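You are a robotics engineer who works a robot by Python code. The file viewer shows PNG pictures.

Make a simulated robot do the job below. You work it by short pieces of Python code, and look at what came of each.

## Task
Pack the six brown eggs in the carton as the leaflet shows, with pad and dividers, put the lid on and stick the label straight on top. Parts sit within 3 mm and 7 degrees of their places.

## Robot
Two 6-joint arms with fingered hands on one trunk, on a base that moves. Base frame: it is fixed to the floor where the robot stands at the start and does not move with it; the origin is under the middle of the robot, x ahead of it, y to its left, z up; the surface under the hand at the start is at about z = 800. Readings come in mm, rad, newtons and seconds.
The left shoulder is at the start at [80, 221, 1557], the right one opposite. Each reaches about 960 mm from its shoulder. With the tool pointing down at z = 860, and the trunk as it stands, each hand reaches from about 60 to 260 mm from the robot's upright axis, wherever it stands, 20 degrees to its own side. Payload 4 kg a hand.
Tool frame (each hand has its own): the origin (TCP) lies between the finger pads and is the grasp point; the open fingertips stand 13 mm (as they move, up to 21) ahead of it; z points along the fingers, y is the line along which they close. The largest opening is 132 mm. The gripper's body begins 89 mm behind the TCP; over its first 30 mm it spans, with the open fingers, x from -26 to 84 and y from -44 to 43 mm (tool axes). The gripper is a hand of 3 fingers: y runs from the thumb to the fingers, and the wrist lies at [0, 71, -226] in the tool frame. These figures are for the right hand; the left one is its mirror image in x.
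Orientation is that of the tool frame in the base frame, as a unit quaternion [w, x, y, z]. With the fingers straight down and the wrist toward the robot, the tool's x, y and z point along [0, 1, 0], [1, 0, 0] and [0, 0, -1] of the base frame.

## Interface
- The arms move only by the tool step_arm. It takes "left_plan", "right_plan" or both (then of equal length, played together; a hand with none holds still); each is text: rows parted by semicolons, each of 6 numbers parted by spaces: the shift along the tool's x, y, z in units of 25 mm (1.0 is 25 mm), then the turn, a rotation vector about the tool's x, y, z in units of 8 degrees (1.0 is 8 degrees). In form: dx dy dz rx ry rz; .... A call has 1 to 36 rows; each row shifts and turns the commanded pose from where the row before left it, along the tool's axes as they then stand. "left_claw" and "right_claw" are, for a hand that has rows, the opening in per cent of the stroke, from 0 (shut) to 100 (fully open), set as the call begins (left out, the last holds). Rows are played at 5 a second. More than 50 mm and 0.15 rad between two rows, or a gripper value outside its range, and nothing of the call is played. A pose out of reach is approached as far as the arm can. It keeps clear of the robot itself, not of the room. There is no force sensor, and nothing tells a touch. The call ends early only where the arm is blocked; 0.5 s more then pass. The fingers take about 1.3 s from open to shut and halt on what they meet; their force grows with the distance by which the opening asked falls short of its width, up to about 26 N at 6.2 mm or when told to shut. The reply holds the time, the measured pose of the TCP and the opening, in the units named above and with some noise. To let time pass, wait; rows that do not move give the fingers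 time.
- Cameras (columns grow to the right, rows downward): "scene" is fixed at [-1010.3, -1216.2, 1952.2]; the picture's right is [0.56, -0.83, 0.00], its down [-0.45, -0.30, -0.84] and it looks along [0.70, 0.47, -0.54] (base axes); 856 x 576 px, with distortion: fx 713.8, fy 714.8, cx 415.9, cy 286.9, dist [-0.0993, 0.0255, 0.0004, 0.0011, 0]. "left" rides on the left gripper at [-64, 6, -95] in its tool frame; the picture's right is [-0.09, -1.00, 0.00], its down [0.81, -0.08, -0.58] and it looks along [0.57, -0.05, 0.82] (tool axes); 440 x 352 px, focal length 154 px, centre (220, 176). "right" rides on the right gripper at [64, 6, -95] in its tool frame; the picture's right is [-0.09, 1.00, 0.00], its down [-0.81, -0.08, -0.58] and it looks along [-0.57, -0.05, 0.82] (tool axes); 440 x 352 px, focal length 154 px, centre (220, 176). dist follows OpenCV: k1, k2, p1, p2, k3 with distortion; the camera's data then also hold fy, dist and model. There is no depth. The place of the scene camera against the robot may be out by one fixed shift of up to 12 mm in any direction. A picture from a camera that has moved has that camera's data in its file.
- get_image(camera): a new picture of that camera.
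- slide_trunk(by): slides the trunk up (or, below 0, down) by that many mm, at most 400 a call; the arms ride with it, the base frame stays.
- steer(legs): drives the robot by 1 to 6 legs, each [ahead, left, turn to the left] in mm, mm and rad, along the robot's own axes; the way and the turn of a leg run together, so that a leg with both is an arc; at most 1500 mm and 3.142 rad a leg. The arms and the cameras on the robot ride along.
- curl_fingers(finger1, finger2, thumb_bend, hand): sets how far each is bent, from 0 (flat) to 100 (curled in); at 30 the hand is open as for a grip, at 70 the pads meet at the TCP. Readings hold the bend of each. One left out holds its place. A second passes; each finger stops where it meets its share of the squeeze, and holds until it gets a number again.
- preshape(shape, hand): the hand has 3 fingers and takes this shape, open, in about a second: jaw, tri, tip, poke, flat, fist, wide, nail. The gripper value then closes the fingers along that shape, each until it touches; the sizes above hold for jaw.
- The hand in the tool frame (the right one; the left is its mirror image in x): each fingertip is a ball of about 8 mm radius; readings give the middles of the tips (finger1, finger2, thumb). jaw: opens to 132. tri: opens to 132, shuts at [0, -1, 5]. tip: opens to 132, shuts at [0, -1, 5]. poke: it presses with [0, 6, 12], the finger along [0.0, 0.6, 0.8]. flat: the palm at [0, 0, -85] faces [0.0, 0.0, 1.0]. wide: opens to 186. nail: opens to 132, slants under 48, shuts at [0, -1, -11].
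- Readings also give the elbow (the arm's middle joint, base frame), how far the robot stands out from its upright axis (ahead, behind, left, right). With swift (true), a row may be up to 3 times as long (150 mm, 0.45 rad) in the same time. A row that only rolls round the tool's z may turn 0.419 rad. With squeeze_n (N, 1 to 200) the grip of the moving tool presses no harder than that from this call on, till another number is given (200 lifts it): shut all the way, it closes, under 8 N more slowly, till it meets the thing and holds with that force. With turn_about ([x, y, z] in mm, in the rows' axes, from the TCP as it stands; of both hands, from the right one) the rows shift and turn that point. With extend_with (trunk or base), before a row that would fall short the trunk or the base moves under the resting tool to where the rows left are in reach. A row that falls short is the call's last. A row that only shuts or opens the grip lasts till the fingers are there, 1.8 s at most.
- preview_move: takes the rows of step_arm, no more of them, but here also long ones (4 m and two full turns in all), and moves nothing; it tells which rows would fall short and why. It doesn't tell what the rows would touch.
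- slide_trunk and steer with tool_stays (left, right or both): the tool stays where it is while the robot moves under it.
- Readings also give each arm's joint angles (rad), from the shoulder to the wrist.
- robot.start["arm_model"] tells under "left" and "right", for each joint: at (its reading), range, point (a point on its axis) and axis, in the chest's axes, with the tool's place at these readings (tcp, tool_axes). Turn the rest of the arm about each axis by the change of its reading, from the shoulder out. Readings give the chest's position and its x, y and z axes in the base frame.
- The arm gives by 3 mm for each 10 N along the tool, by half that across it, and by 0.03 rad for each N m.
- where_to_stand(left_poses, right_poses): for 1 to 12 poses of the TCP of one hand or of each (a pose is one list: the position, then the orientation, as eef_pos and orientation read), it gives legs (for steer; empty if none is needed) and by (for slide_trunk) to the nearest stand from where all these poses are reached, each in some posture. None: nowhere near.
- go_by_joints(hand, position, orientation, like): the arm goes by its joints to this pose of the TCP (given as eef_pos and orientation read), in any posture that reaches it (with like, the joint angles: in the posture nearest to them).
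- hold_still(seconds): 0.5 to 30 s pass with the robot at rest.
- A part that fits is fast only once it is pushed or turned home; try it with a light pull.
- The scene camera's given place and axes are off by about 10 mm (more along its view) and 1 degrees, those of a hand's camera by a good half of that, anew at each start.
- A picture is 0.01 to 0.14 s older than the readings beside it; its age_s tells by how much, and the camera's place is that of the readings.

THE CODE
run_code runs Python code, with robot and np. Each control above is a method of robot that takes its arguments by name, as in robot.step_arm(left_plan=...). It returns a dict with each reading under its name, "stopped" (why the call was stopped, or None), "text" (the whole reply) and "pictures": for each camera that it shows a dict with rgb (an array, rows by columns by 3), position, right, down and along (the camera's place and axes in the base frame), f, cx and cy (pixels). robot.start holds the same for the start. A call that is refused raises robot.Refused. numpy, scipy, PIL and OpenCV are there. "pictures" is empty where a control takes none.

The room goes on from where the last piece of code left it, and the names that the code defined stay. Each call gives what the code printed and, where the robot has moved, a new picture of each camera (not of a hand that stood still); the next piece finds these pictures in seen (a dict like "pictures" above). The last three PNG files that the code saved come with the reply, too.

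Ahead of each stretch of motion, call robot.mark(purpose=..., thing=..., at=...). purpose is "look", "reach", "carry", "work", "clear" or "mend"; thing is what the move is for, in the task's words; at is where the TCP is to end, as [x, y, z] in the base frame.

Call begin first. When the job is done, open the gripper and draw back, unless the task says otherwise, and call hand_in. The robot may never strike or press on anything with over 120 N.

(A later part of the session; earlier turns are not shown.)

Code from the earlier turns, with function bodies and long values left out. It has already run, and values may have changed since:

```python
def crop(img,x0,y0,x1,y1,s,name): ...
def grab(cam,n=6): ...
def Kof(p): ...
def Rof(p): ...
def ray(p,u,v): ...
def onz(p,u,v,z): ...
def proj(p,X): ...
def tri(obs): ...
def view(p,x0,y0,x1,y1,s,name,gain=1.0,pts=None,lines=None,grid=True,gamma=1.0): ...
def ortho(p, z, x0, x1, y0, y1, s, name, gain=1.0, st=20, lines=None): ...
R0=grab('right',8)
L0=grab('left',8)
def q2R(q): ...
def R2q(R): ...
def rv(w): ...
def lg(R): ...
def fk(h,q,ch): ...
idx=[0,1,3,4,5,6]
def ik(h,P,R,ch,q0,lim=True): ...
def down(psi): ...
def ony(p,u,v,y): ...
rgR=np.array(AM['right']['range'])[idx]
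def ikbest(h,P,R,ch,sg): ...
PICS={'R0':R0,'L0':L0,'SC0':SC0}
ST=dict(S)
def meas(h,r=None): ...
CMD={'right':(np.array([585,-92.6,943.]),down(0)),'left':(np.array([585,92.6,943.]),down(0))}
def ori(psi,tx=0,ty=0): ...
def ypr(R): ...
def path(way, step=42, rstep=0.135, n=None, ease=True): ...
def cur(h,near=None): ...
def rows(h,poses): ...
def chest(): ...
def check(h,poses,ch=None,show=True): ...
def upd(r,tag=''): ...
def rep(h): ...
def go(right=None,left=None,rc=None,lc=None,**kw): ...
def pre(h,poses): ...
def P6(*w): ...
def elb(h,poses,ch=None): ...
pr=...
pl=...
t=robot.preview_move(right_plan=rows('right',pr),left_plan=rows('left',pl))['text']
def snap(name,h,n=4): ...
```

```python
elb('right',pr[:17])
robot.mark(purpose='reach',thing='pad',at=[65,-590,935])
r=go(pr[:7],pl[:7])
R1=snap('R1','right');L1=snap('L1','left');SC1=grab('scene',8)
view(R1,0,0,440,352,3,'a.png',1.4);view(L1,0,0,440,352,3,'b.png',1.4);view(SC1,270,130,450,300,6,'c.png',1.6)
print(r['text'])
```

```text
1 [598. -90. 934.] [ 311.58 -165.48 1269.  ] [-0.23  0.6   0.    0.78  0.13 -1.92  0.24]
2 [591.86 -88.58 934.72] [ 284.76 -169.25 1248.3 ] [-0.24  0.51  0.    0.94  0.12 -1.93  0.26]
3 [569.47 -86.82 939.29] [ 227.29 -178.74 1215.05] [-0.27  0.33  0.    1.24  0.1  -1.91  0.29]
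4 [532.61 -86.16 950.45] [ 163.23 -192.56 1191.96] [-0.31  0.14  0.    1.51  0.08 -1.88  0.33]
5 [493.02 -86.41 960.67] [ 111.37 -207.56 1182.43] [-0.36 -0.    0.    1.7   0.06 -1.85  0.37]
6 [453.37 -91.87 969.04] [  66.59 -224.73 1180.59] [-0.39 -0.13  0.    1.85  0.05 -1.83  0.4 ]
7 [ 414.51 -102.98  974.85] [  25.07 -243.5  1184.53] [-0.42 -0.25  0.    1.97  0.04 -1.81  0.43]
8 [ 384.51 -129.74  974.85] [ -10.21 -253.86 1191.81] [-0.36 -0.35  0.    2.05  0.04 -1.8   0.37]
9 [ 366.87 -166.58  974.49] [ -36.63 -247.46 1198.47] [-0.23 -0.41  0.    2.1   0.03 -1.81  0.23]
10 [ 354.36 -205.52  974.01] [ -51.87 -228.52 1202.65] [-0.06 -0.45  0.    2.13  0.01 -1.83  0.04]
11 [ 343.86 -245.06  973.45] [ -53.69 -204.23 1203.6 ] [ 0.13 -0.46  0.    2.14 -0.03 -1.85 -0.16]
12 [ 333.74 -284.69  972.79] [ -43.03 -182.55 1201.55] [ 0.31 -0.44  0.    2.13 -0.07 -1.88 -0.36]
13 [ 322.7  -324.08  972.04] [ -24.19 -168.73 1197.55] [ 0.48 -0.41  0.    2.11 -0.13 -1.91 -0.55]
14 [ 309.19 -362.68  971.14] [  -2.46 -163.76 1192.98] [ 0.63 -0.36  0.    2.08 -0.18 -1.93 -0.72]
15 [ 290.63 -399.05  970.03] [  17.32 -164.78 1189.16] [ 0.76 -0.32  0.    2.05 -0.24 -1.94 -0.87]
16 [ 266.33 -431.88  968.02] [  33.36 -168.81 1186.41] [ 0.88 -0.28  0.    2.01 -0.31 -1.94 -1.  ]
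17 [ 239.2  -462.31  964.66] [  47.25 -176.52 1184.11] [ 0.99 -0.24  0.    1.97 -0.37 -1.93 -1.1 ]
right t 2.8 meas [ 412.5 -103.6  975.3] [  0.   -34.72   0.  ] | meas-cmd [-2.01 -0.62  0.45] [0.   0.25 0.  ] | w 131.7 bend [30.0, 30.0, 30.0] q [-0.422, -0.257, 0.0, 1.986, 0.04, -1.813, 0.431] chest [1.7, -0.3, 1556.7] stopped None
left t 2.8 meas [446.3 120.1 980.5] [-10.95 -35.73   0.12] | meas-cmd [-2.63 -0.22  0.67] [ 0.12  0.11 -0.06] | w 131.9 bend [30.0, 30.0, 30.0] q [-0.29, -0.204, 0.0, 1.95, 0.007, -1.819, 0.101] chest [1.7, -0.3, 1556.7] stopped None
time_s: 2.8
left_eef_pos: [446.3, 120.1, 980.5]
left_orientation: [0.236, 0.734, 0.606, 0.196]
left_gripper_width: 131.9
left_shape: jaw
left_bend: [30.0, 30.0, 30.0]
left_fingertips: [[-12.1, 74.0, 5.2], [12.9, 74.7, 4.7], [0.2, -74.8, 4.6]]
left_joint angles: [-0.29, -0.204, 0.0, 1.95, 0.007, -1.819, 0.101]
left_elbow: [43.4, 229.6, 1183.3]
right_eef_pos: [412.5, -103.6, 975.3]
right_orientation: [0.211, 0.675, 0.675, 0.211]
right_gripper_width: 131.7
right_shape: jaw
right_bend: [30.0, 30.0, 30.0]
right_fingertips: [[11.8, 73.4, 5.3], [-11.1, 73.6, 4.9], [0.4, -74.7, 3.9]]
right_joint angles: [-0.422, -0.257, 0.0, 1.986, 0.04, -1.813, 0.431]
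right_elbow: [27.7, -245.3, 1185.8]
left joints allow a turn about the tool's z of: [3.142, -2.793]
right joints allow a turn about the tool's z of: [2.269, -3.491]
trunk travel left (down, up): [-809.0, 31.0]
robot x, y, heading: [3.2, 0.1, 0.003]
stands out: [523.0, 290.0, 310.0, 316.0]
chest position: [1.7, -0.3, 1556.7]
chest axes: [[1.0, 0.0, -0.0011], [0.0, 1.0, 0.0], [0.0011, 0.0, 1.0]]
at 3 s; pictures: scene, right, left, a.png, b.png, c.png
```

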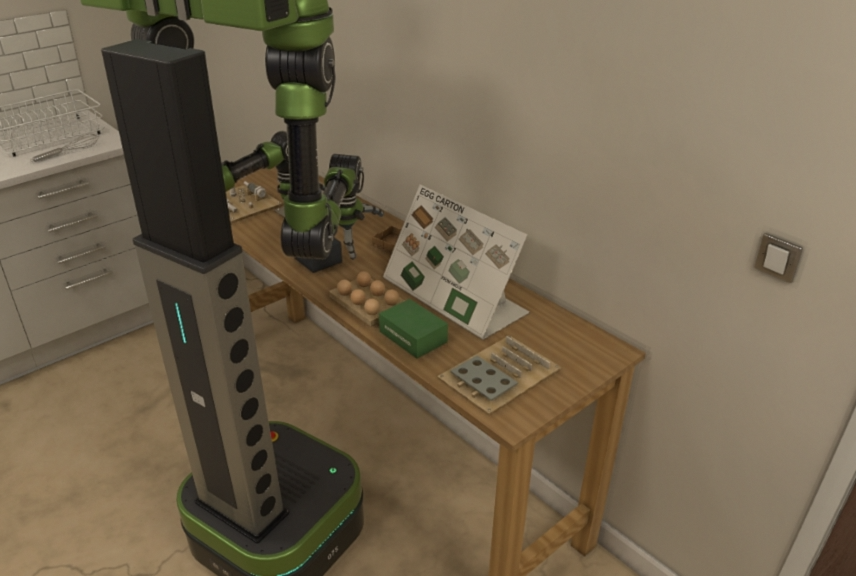

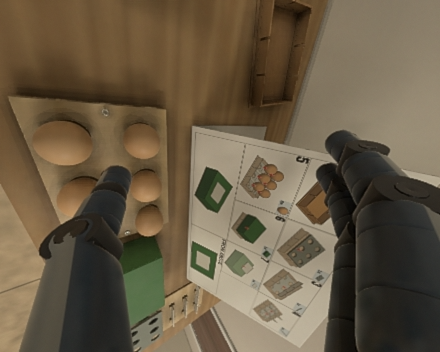

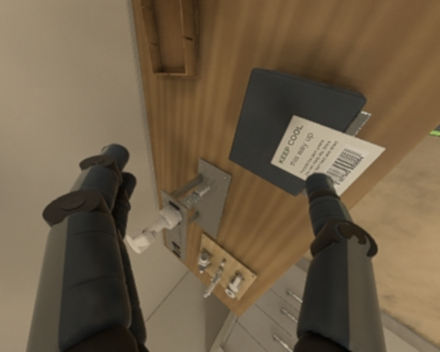

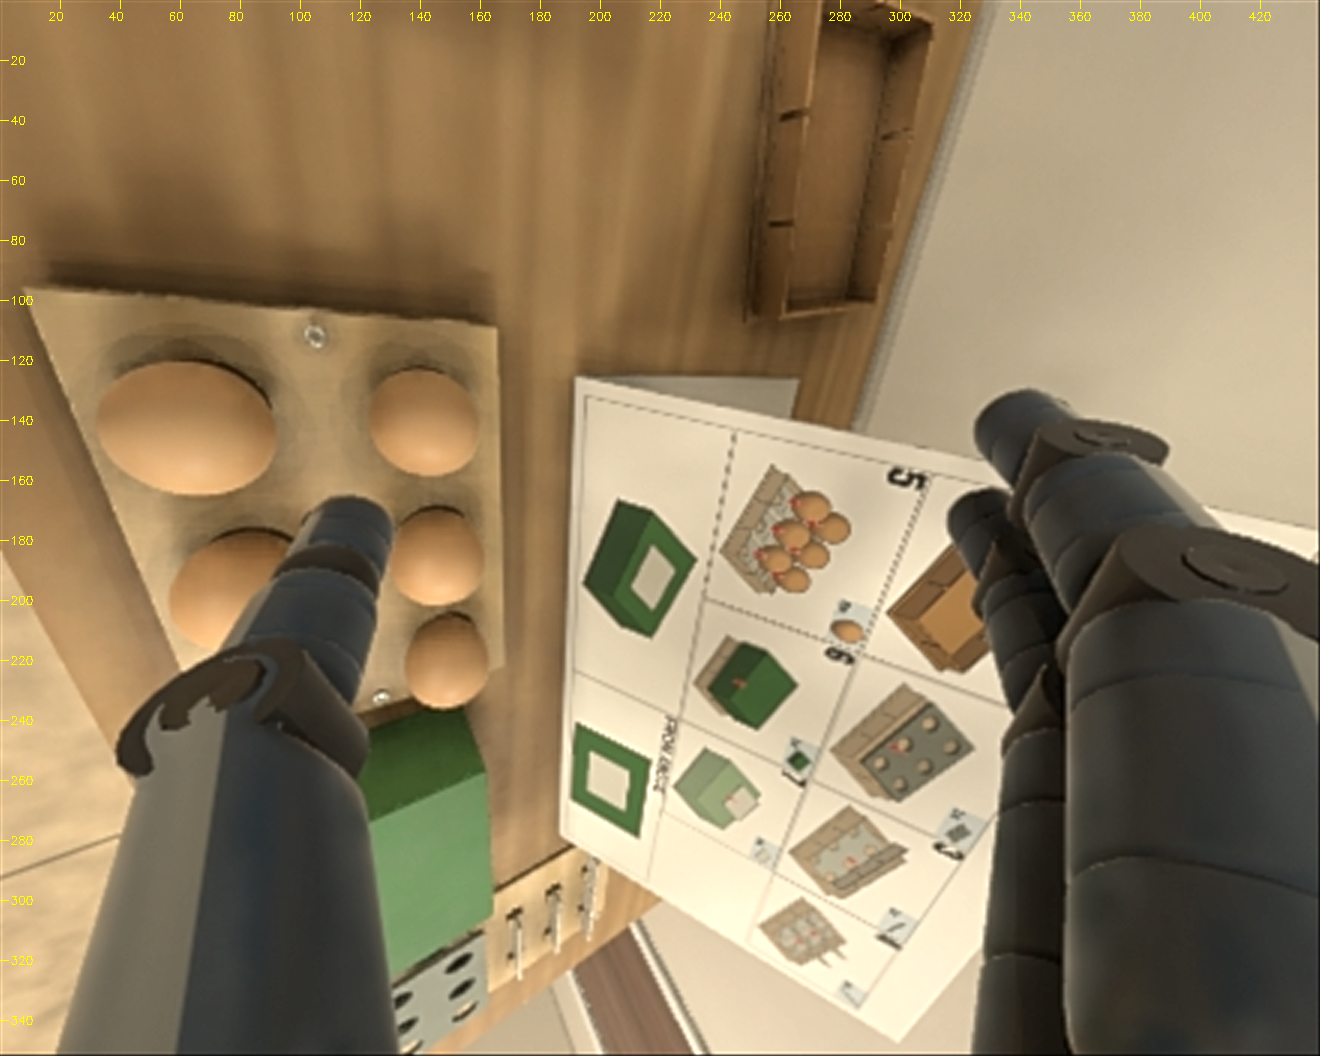

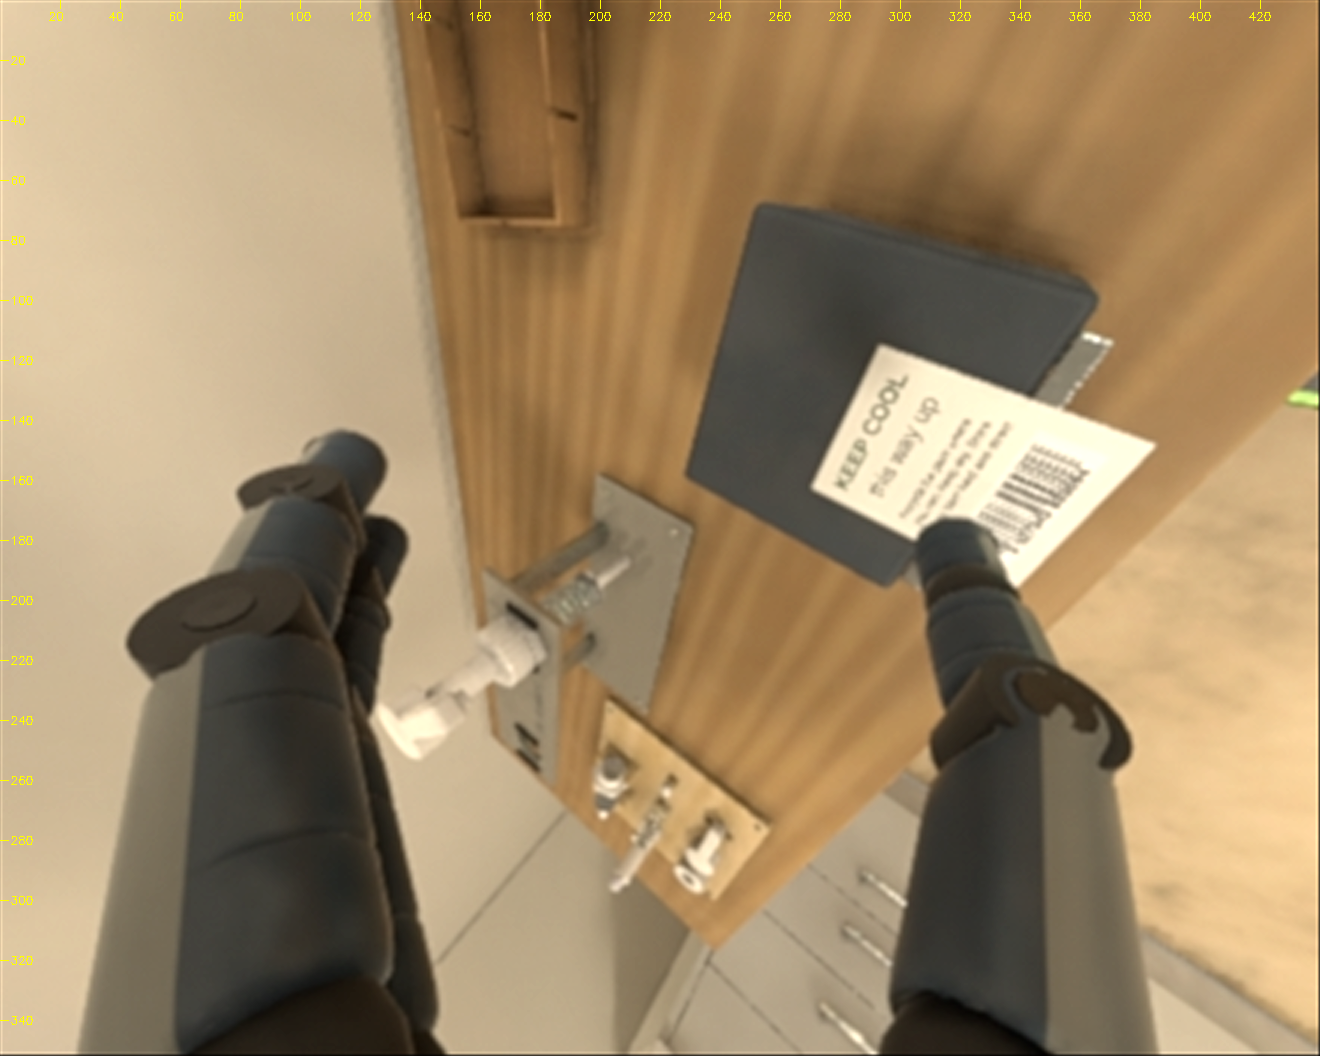

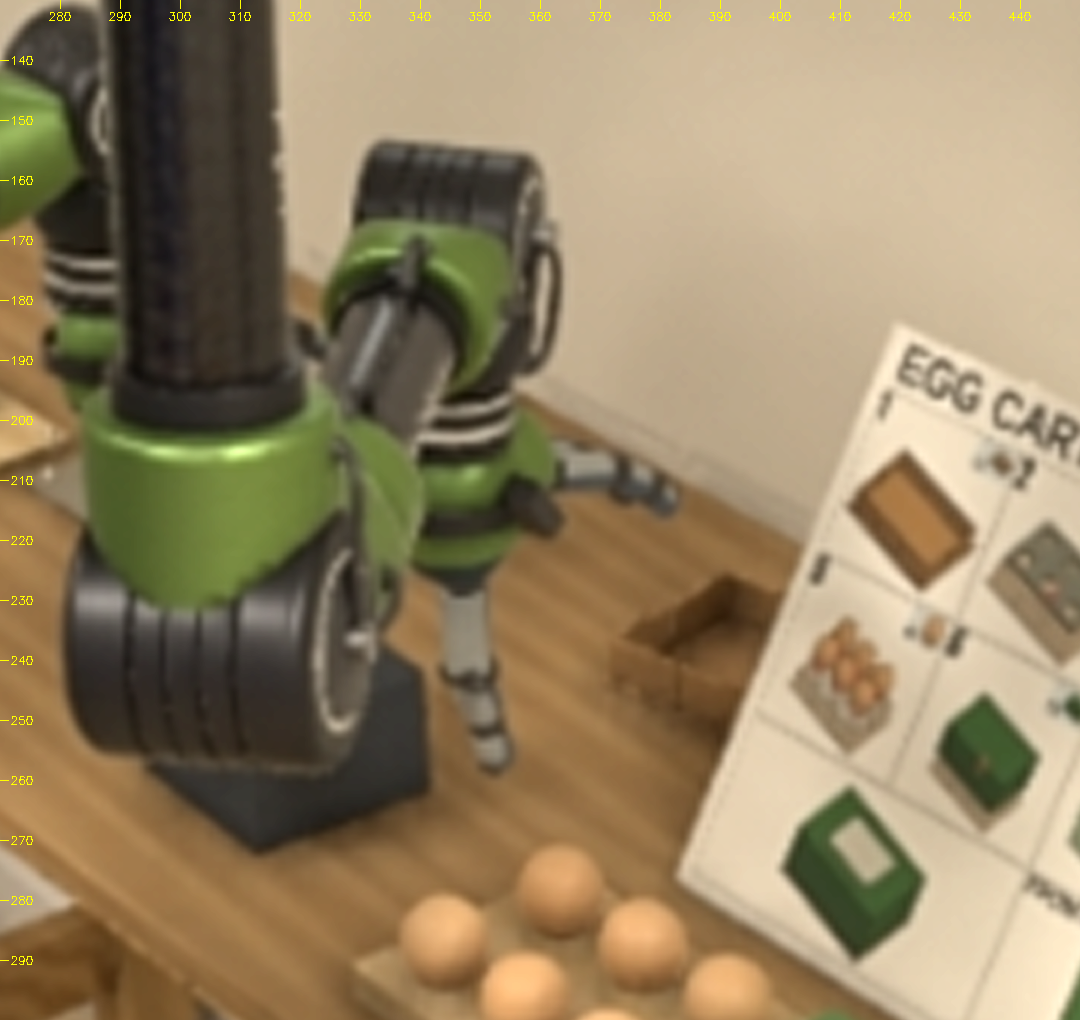

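```python
for n in('R0','R1','L0','L1'):
    p=PICS[n];P,R=p['meas']
    M=R.T@Rof(p).T
    print(n,R.T@(p['position']-P),np.round(M.T,4).tolist())
pr2=path([cur('right'),[385,-170,974,0,-32],[320,-390,970,5,-19],[210,-510,955,0,-9],[65,-590,935,-14,0]])
pl2=path([cur('left'),[390,150,990,-25,-38],[290,220,990,-70,-23],[215,260,985,-104,0]],n=len(pr2))
check('right',pr2);check('left',pl2)
t=robot.preview_move(right_plan=rows('right',pr2),left_plan=rows('left',pl2))['text'];print(t)
view(R1,235,0,325,115,10,'a.png',1.9)
view(R1,185,140,335,345,6,'b.png',1.0)
```

```text
R0 [ 62.09   6.49 -93.1 ] [[-0.0939, 0.9956, 0.0002], [-0.8143, -0.0767, -0.5753], [-0.5727, -0.0541, 0.818]]
R1 [ 62.1    5.5  -94.85] [[-0.0955, 0.9954, 0.0001], [-0.814, -0.0781, -0.5756], [-0.5729, -0.055, 0.8178]]
L0 [-65.9    3.83 -94.01] [[-0.0933, -0.9956, 0.0006], [0.8152, -0.0767, -0.5741], [0.5716, -0.0531, 0.8188]]
L1 [-64.81   5.11 -94.02] [[-0.094, -0.9956, -0.0012], [0.8137, -0.0761, -0.5763], [0.5737, -0.0551, 0.8172]]
right 17 0.19/5 0.16/5 0.13/5 0.10/5 0.06/5 0.03/5 0.00/5 -0.01/5 -0.01/5 0.01/5 0.03/5 0.05/5 0.08/5 0.11/5 0.13/5 0.15/5 0.16/5 [ 1.43  0.02  0.    1.59 -0.67 -1.85 -1.3 ]
left 17 0.20/5 0.23/5 0.25/5 0.25/5 0.23/5 0.21/5 0.19/5 0.19/5 0.19/5 0.20/5 0.23/5 0.27/5 0.31/5 0.30/3 0.29/3 0.28/3 0.28/3 [-0.24 -0.72  0.    2.28 -0.7  -1.57 -1.58]
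every row is in reach
left fingertips at the last pose, as now bent (base frame): [[183.0, 191.0, 980.0], [206.0, 185.0, 980.0], [230.0, 333.0, 981.0]]
right fingertips at the last pose, as now bent (base frame): [[137.0, -596.0, 931.0], [131.0, -619.0, 931.0], [-10.0, -572.0, 932.0]]
at 3 s; pictures: scene, a.png, b.png
```

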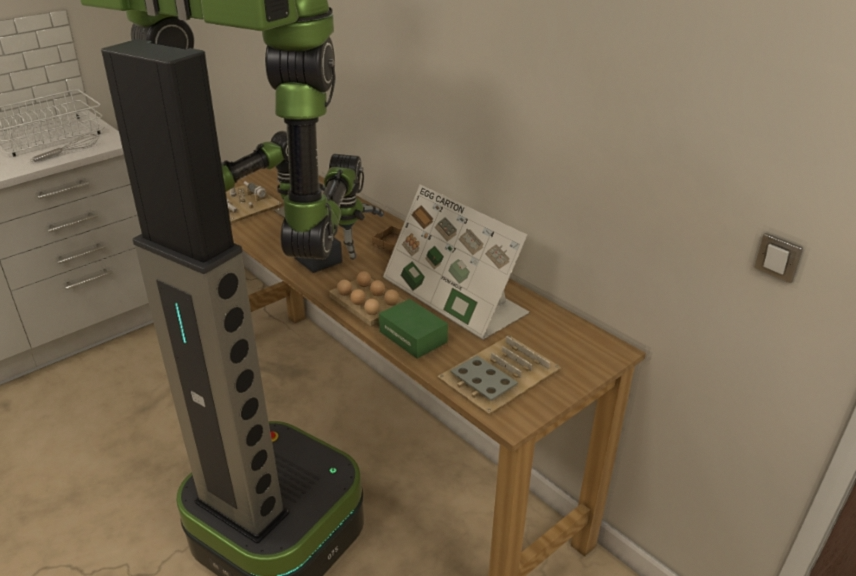

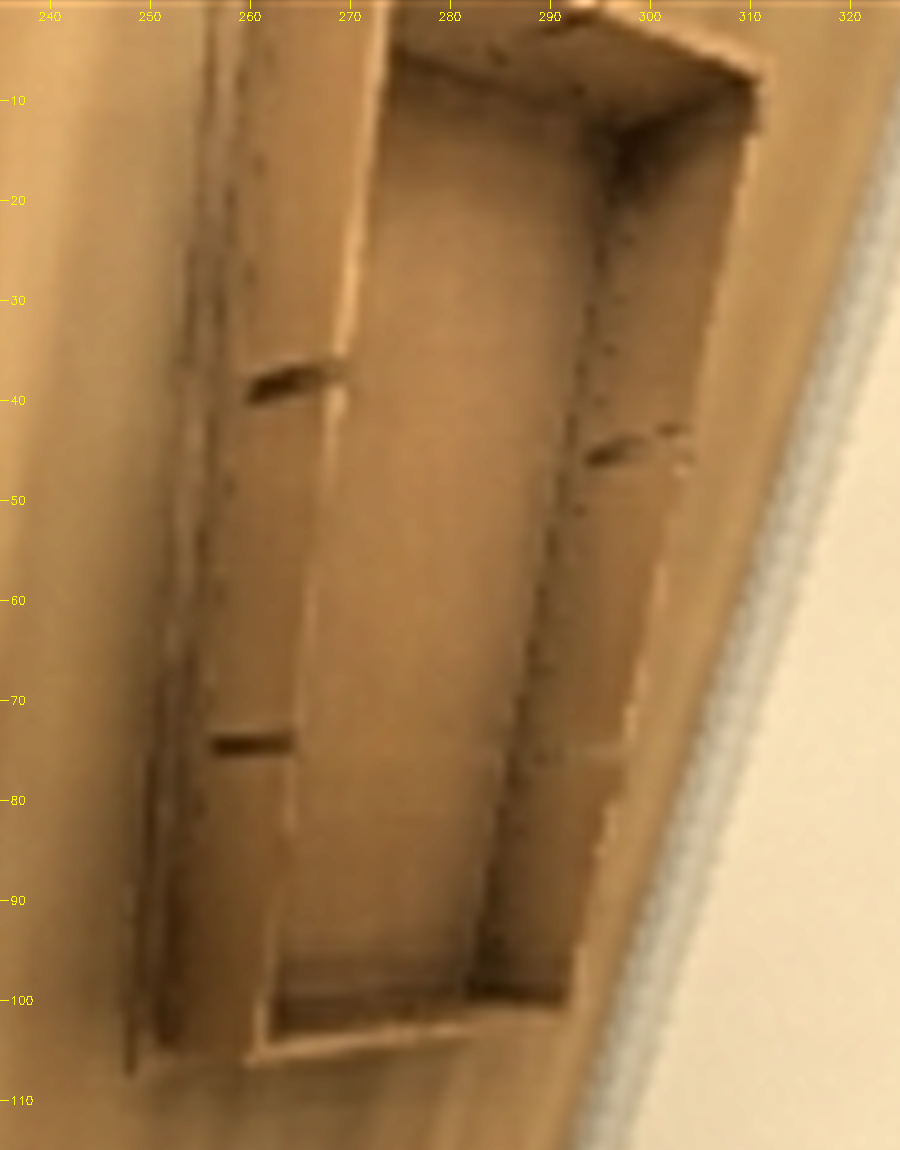

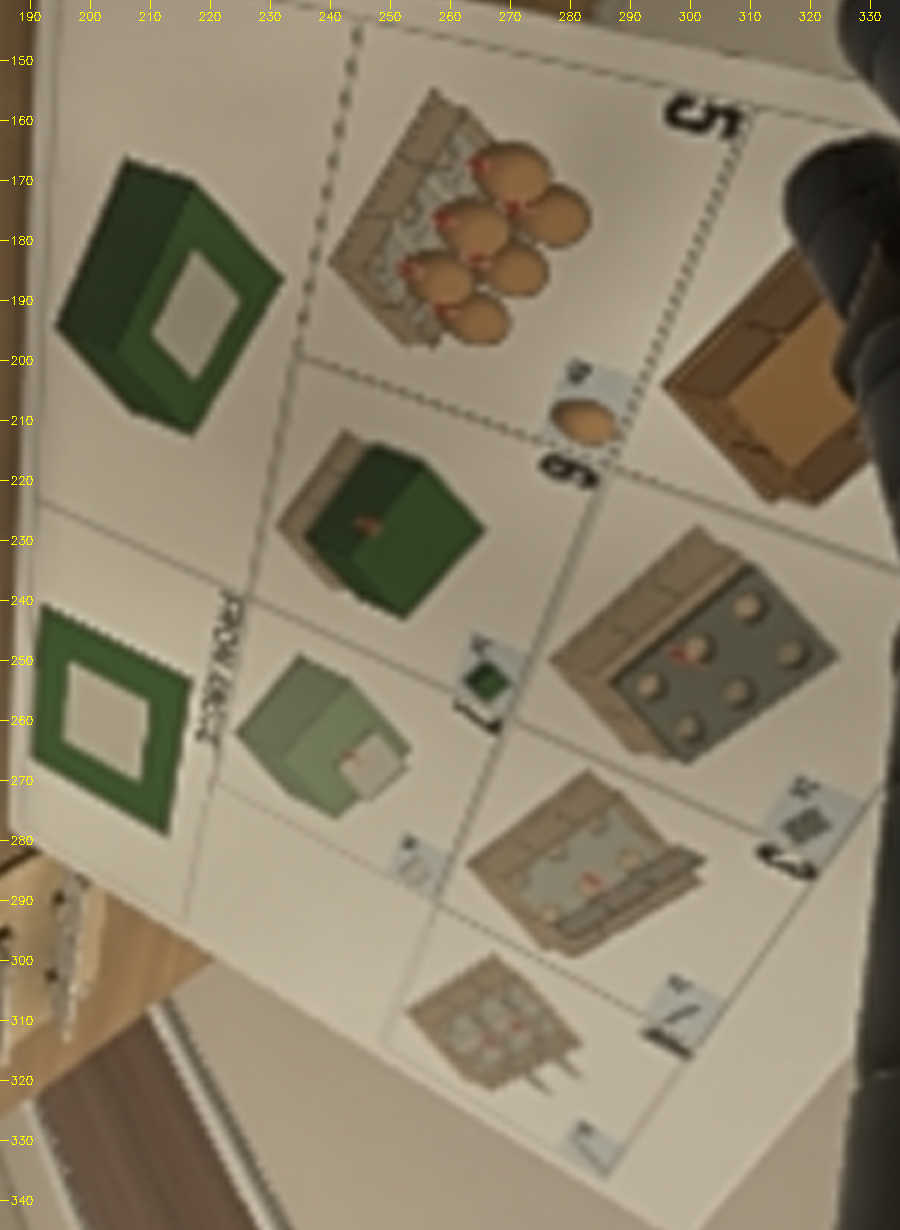

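```python
r=go(pr2,pl2)
R2=snap('R2','right');L2=snap('L2','left');SC2=grab('scene',8)
view(R2,0,0,440,352,3,'a.png',1.3);view(L2,0,0,440,352,3,'b.png',1.3)
```

```text
right t 7.5 meas [  63.1 -590.6  936.7] [-14.13  -0.07   0.09] | meas-cmd [-1.9 -0.6  1.7] [ 0.07 -0.09 -0.13] | w 131.7 bend [30.0, 30.0, 30.0] q [1.438, 0.021, 0.0, 1.6, -0.67, -1.852, -1.309] chest [0.7, -1.0, 1556.1] stopped None
left t 7.5 meas [212.6 260.4 986.5] [-104.25    0.03    0.23] | meas-cmd [-2.4  0.4  1.5] [-0.03 -0.23 -0.25] | w 131.9 bend [30.0, 30.0, 30.0] q [-0.244, -0.735, 0.0, 2.293, -0.7, -1.557, -1.562] chest [0.7, -1.0, 1556.1] stopped None
at 7 s; pictures: scene, right, left, a.png, b.png
```

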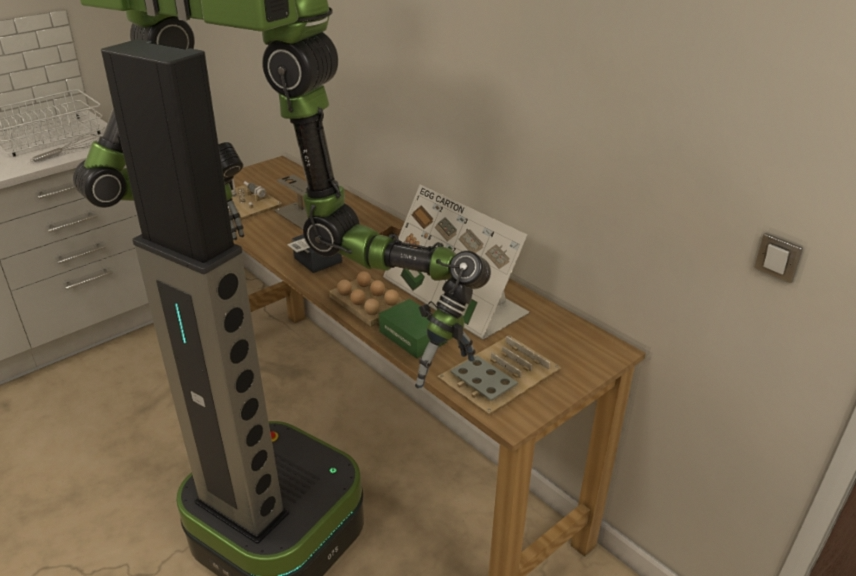

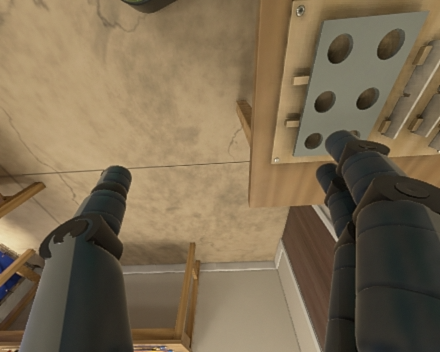

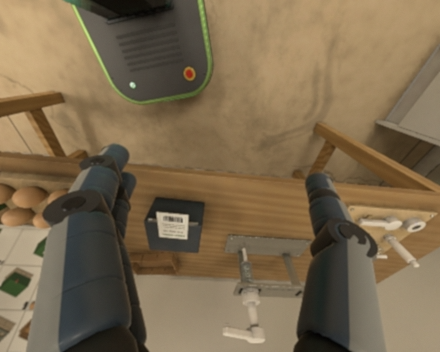

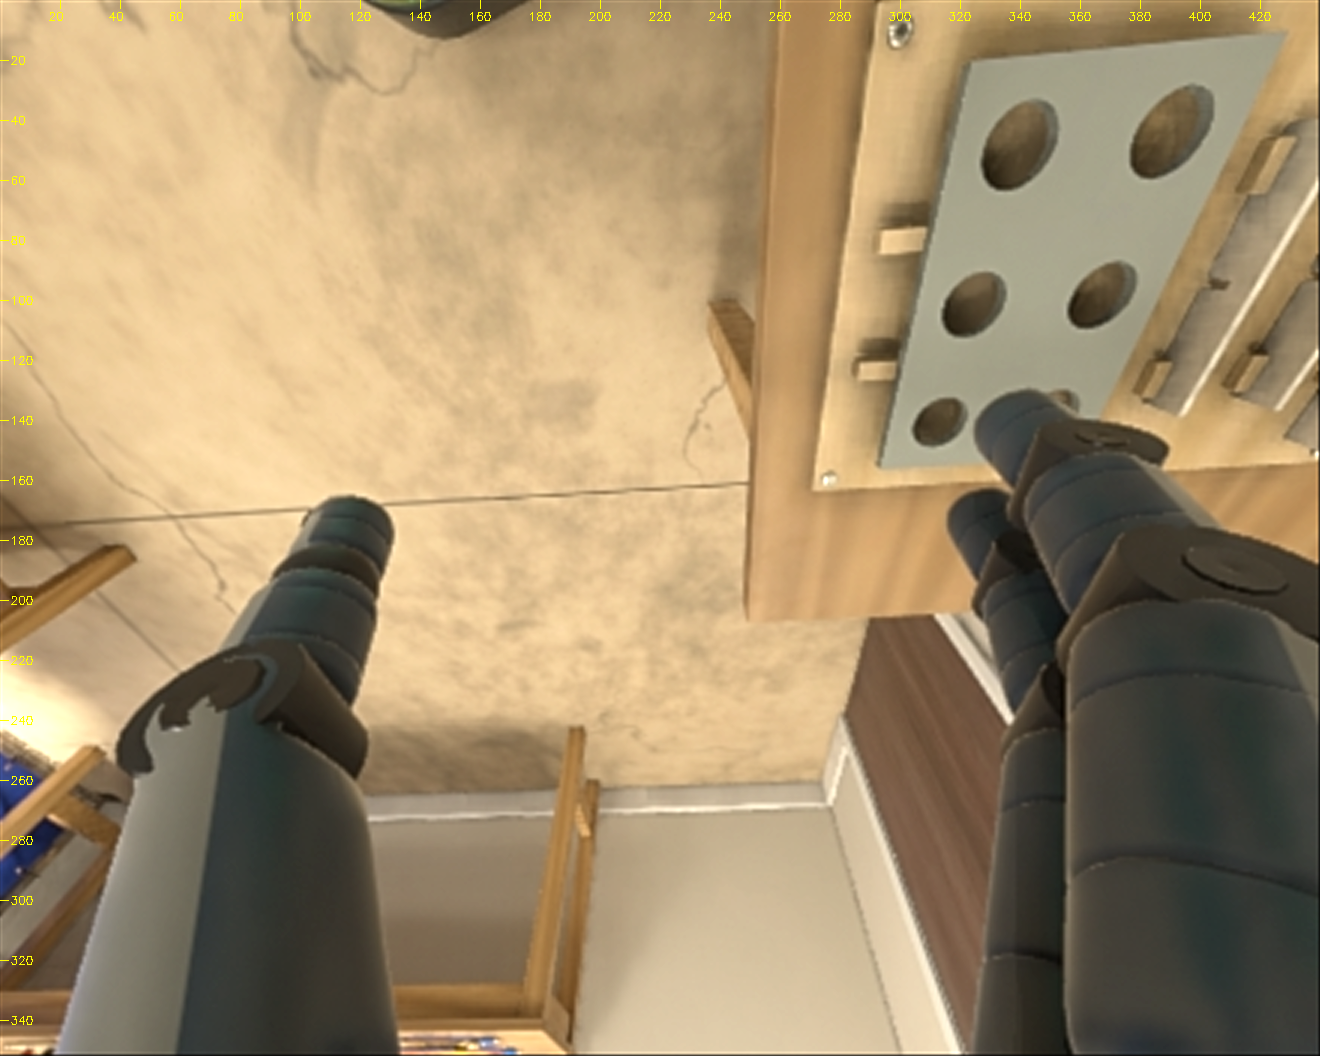

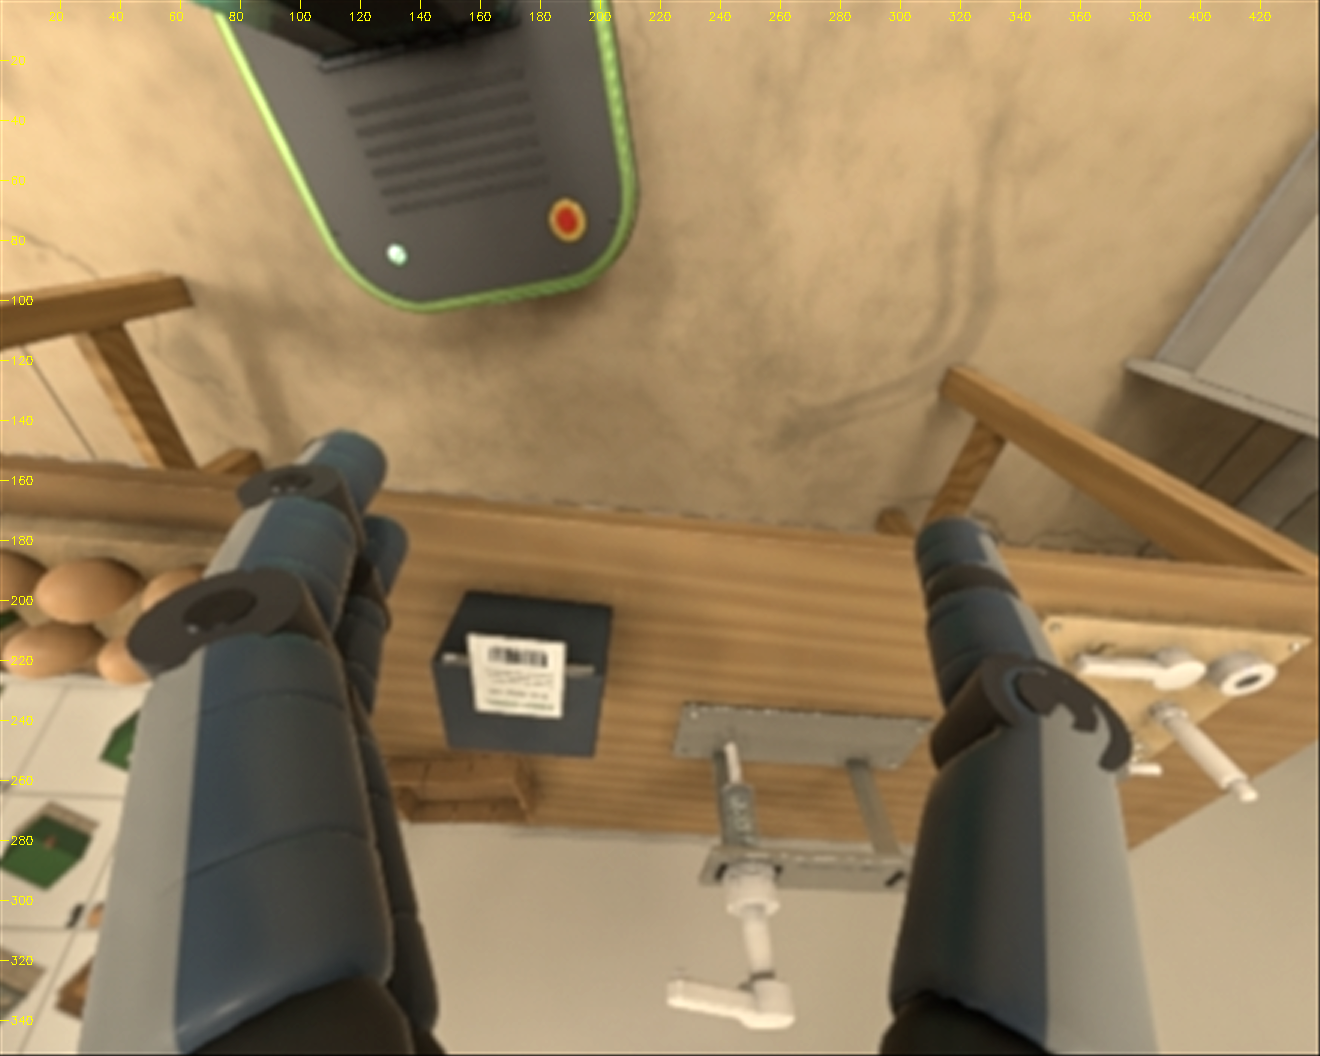

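```python
a,b=onz(R2,259.5,2,800),onz(R2,249.3,204,800);print(a,b,np.degrees(np.arctan2(*(a-b)[1::-1]))-90)
for z in(812,818):
    print(z,[onz(R2,*q,z)[:2] for q in[(340,48),(391,44),(324.5,101),(367.5,98),(313,140.5),(323.5,20.3),(428.5,10.5),(293,155.3)]])
TA=np.radians(-14.4);U=np.array([np.cos(TA),np.sin(TA)]);V=np.array([-U[1],U[0]])
def uv(u,v): return list(u*U+v*V)
def touv(p): return np.array([p[0]*U[0]+p[1]*U[1],p[0]*V[0]+p[1]*V[1]])
def emu(ways,b,dz):
    # b: base x,y,heading(deg)
    C=rv([0,0,-np.radians(b[2])]);out=[]
    for w in ways:
        w=list(w)+[0]*(6-len(w));p=C@(np.array(w[:3])-[b[0],b[1],dz])+[3,0,0];out.append(list(p)+[w[3]-b[2],w[4],w[5]])
    return out
def trial(b,dz,ways,step=60):
    W=[cur('right')]+emu(ways,b,dz);ps=path(W,step=step,rstep=.25,ease=False)
    q=np.array(ST['right_joint angles']);ms=[]
    for p,r in ps:
        q,e=ik('right',p,r,chest(),q,False);mg=np.minimum(q[idx]-rgR[:,0],rgR[:,1]-q[idx]);mg[2]=min(mg[2],q[3]-.4);ms.append(mg.min() if e<1 else -9)
    t=robot.preview_move(right_plan=rows('right',ps[:36]))['text'].split('\n')[0]
    print(b,dz,len(ps),'min',round(min(ms),2),np.argmin(ms)+1,t[:150])
T=[uv(520,-545)+[900,-14],uv(440,-400)+[920,40],uv(430,-150)+[920,100],uv(480,75)+[915,150],[665,-43,880,174],[665,-43,815,174]]
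T2=[uv(440,-545)+[890,-14],uv(440,-400)+[910,40],uv(430,-150)+[910,84],uv(480,75)+[900,84],[667,-18,870,84],[667,-18,830,84]]
for ub,vb,hd,dz in((170,0,-14.4,-40),(170,50,-14.4,-70),(130,50,-14.4,-70),(170,100,-25,-70)):
    b=uv(ub,vb)+[hd];b=[round(x,1) for x in b]
    trial(b,dz,T);trial(b,dz,T2)
```

```text
[ 140.56 -493.29  800.  ] [  64.51 -772.59  800.  ] -15.232076206364624
812 [array([ 214.27, -558.75]), array([ 266.16, -573.47]), array([ 200.04, -609.89]), array([ 251.89, -624.44]), array([ 185.68, -661.81]), array([ 196.52, -529.46]), array([ 294.42, -556.56]), array([ 155.63, -677.37])]
818 [array([ 210.7 , -558.01]), array([ 261.17, -572.33]), array([ 196.87, -607.75]), array([ 247.29, -621.9 ]), array([ 182.9 , -658.25]), array([ 193.44, -529.52]), array([ 288.67, -555.88]), array([ 153.67, -673.39])]
[np.float64(164.7), np.float64(-42.3), -14.4] -40 22 min -0.06 4 right hand would fall short: row 3, 4, 5, 6 (row 3: joint 5 at its end (1 is at the shoulder); short by 30.0 mm and 0.017 rad; another posture of the 
[np.float64(164.7), np.float64(-42.3), -14.4] -40 20 min -9 20 right hand would fall short: row 13, 14, 15, 16, 17, 18, 20 (row 13: joint 5 at its end (1 is at the shoulder); short by 27.0 mm and 0.0 rad; the last
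[np.float64(177.1), np.float64(6.2), -14.4] -70 22 min -0.08 4 right hand would fall short: row 3, 4, 5, 6, 11, 12, 13, 14, 15, 16 (row 3: joint 5 at its end (1 is at the shoulder); short by 49.0 mm and 0.017 rad;
[np.float64(177.1), np.float64(6.2), -14.4] -70 20 min -0.17 16 right hand would fall short: row 3, 10, 13, 14, 15, 16, 17, 18, 19 (row 3: joint 5 at its end (1 is at the shoulder); short by 20.0 mm and 0.017 rad; 
[np.float64(138.4), np.float64(16.1), -14.4] -70 22 min -0.08 4 right hand would fall short: row 3, 4, 5, 6, 7 (row 3: joint 5 at its end (1 is at the shoulder); short by 57.0 mm and 0.017 rad; another posture of t
[np.float64(138.4), np.float64(16.1), -14.4] -70 21 min -9 21 right hand would fall short: row 3, 4, 5, 15, 16, 17, 18, 19 (row 3: joint 5 at its end (1 is at the shoulder); short by 30.0 mm and 0.017 rad; anothe
[np.float64(189.5), np.float64(54.6), -25] -70 24 min -0.07 4 right hand would fall short: row 3, 4, 5, 6, 7 (row 3: joint 5 at its end (1 is at the shoulder); short by 49.0 mm and 0.017 rad; another posture of t
[np.float64(189.5), np.float64(54.6), -25] -70 22 min -0.09 18 right hand would fall short: row 3, 4, 5, 17, 18, 19, 20 (row 3: joint 5 at its end (1 is at the shoulder); short by 30.0 mm and 0.017 rad; another po
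at 7 s; pictures: scene
```

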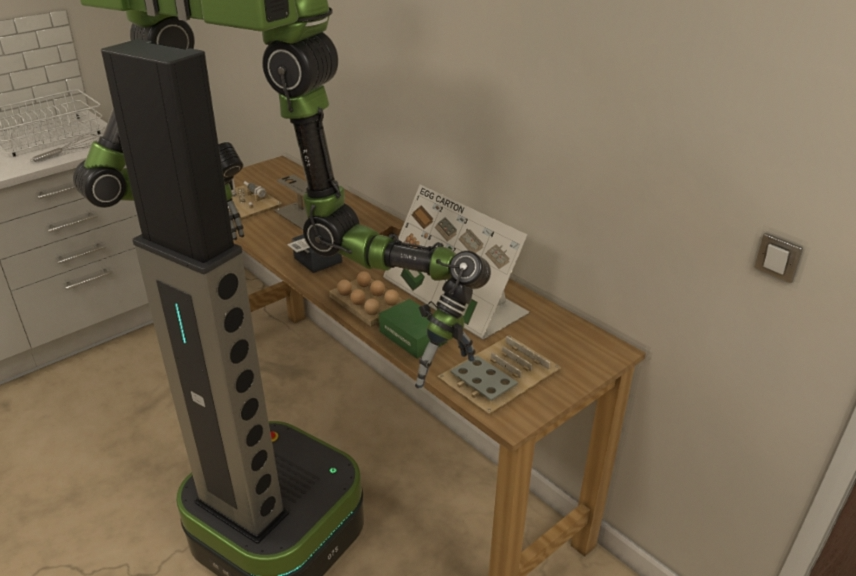

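```python
def ride(r,b0):
    b1=r['robot x, y, heading'];C=rv([0,0,b1[2]-b0[2]])
    for h in CMD:
        P,R=CMD[h];CMD[h]=(C@(P-[b0[0],b0[1],0])+[b1[0],b1[1],0],C@R)
robot.mark(purpose='reach',thing='pad',at=[86,-621,935])
b0=list(ST['robot x, y, heading'])
r=robot.steer(legs=[[175,-10,-0.256]]);ride(r,b0);upd(r);print(r['text']);rep('right');rep('left')
R3=snap('R3','right');L3=snap('L3','left')
view(R3,0,0,440,352,3,'a.png',1.3);view(L3,0,0,440,352,3,'b.png',1.3)
```

```text
time_s: 9.6
left_eef_pos: [442.3, 166.5, 985.7]
left_orientation: [-0.001, 0.968, -0.249, 0.001]
left_gripper_width: 131.9
left_shape: jaw
left_bend: [30.0, 30.0, 30.0]
left_fingertips: [[-12.1, 74.0, 5.2], [12.9, 74.7, 4.7], [0.2, -74.8, 4.6]]
left_joint angles: [-0.244, -0.735, 0.0, 2.293, -0.7, -1.557, -1.562]
left_elbow: [103.4, 267.1, 1250.3]
right_eef_pos: [83.7, -619.4, 937.1]
right_orientation: [-0.001, 0.861, 0.509, 0.001]
right_gripper_width: 131.7
right_shape: jaw
right_bend: [30.0, 30.0, 30.0]
right_fingertips: [[11.8, 73.4, 5.3], [-11.1, 73.6, 4.9], [0.4, -74.7, 3.9]]
right_joint angles: [1.438, 0.023, 0.0, 1.6, -0.67, -1.852, -1.309]
right_elbow: [185.2, -306.2, 1184.5]
trunk travel left (down, up): [-809.0, 31.0]
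robot x, y, heading: [168.9, -32.6, -0.254]
stands out: [290.0, 290.0, 346.0, 655.0]
chest position: [170.7, -33.6, 1556.6]
chest axes: [[0.9675, -0.2528, -0.0013], [0.2528, 0.9675, 0.0008], [0.0011, -0.0011, 1.0]]
right t 9.6 meas [  83.7 -619.4  937.1] [-28.82   0.04   0.16] | meas-cmd [ 5.12 -0.4   2.1 ] [ 0.16 -0.04 -0.09] | w 131.7 bend [30.0, 30.0, 30.0] q [1.438, 0.023, 0.0, 1.6, -0.67, -1.852, -1.309] chest [170.7, -33.6, 1556.6] stopped None
left t 9.6 meas [442.3 166.5 985.7] [-118.85    0.14    0.08] | meas-cmd [2.59 1.55 0.7 ] [ 0.08 -0.14 -0.13] | w 131.9 bend [30.0, 30.0, 30.0] q [-0.244, -0.735, 0.0, 2.293, -0.7, -1.557, -1.562] chest [170.7, -33.6, 1556.6] stopped None
at 10 s; pictures: scene, right, left, a.png, b.png
```

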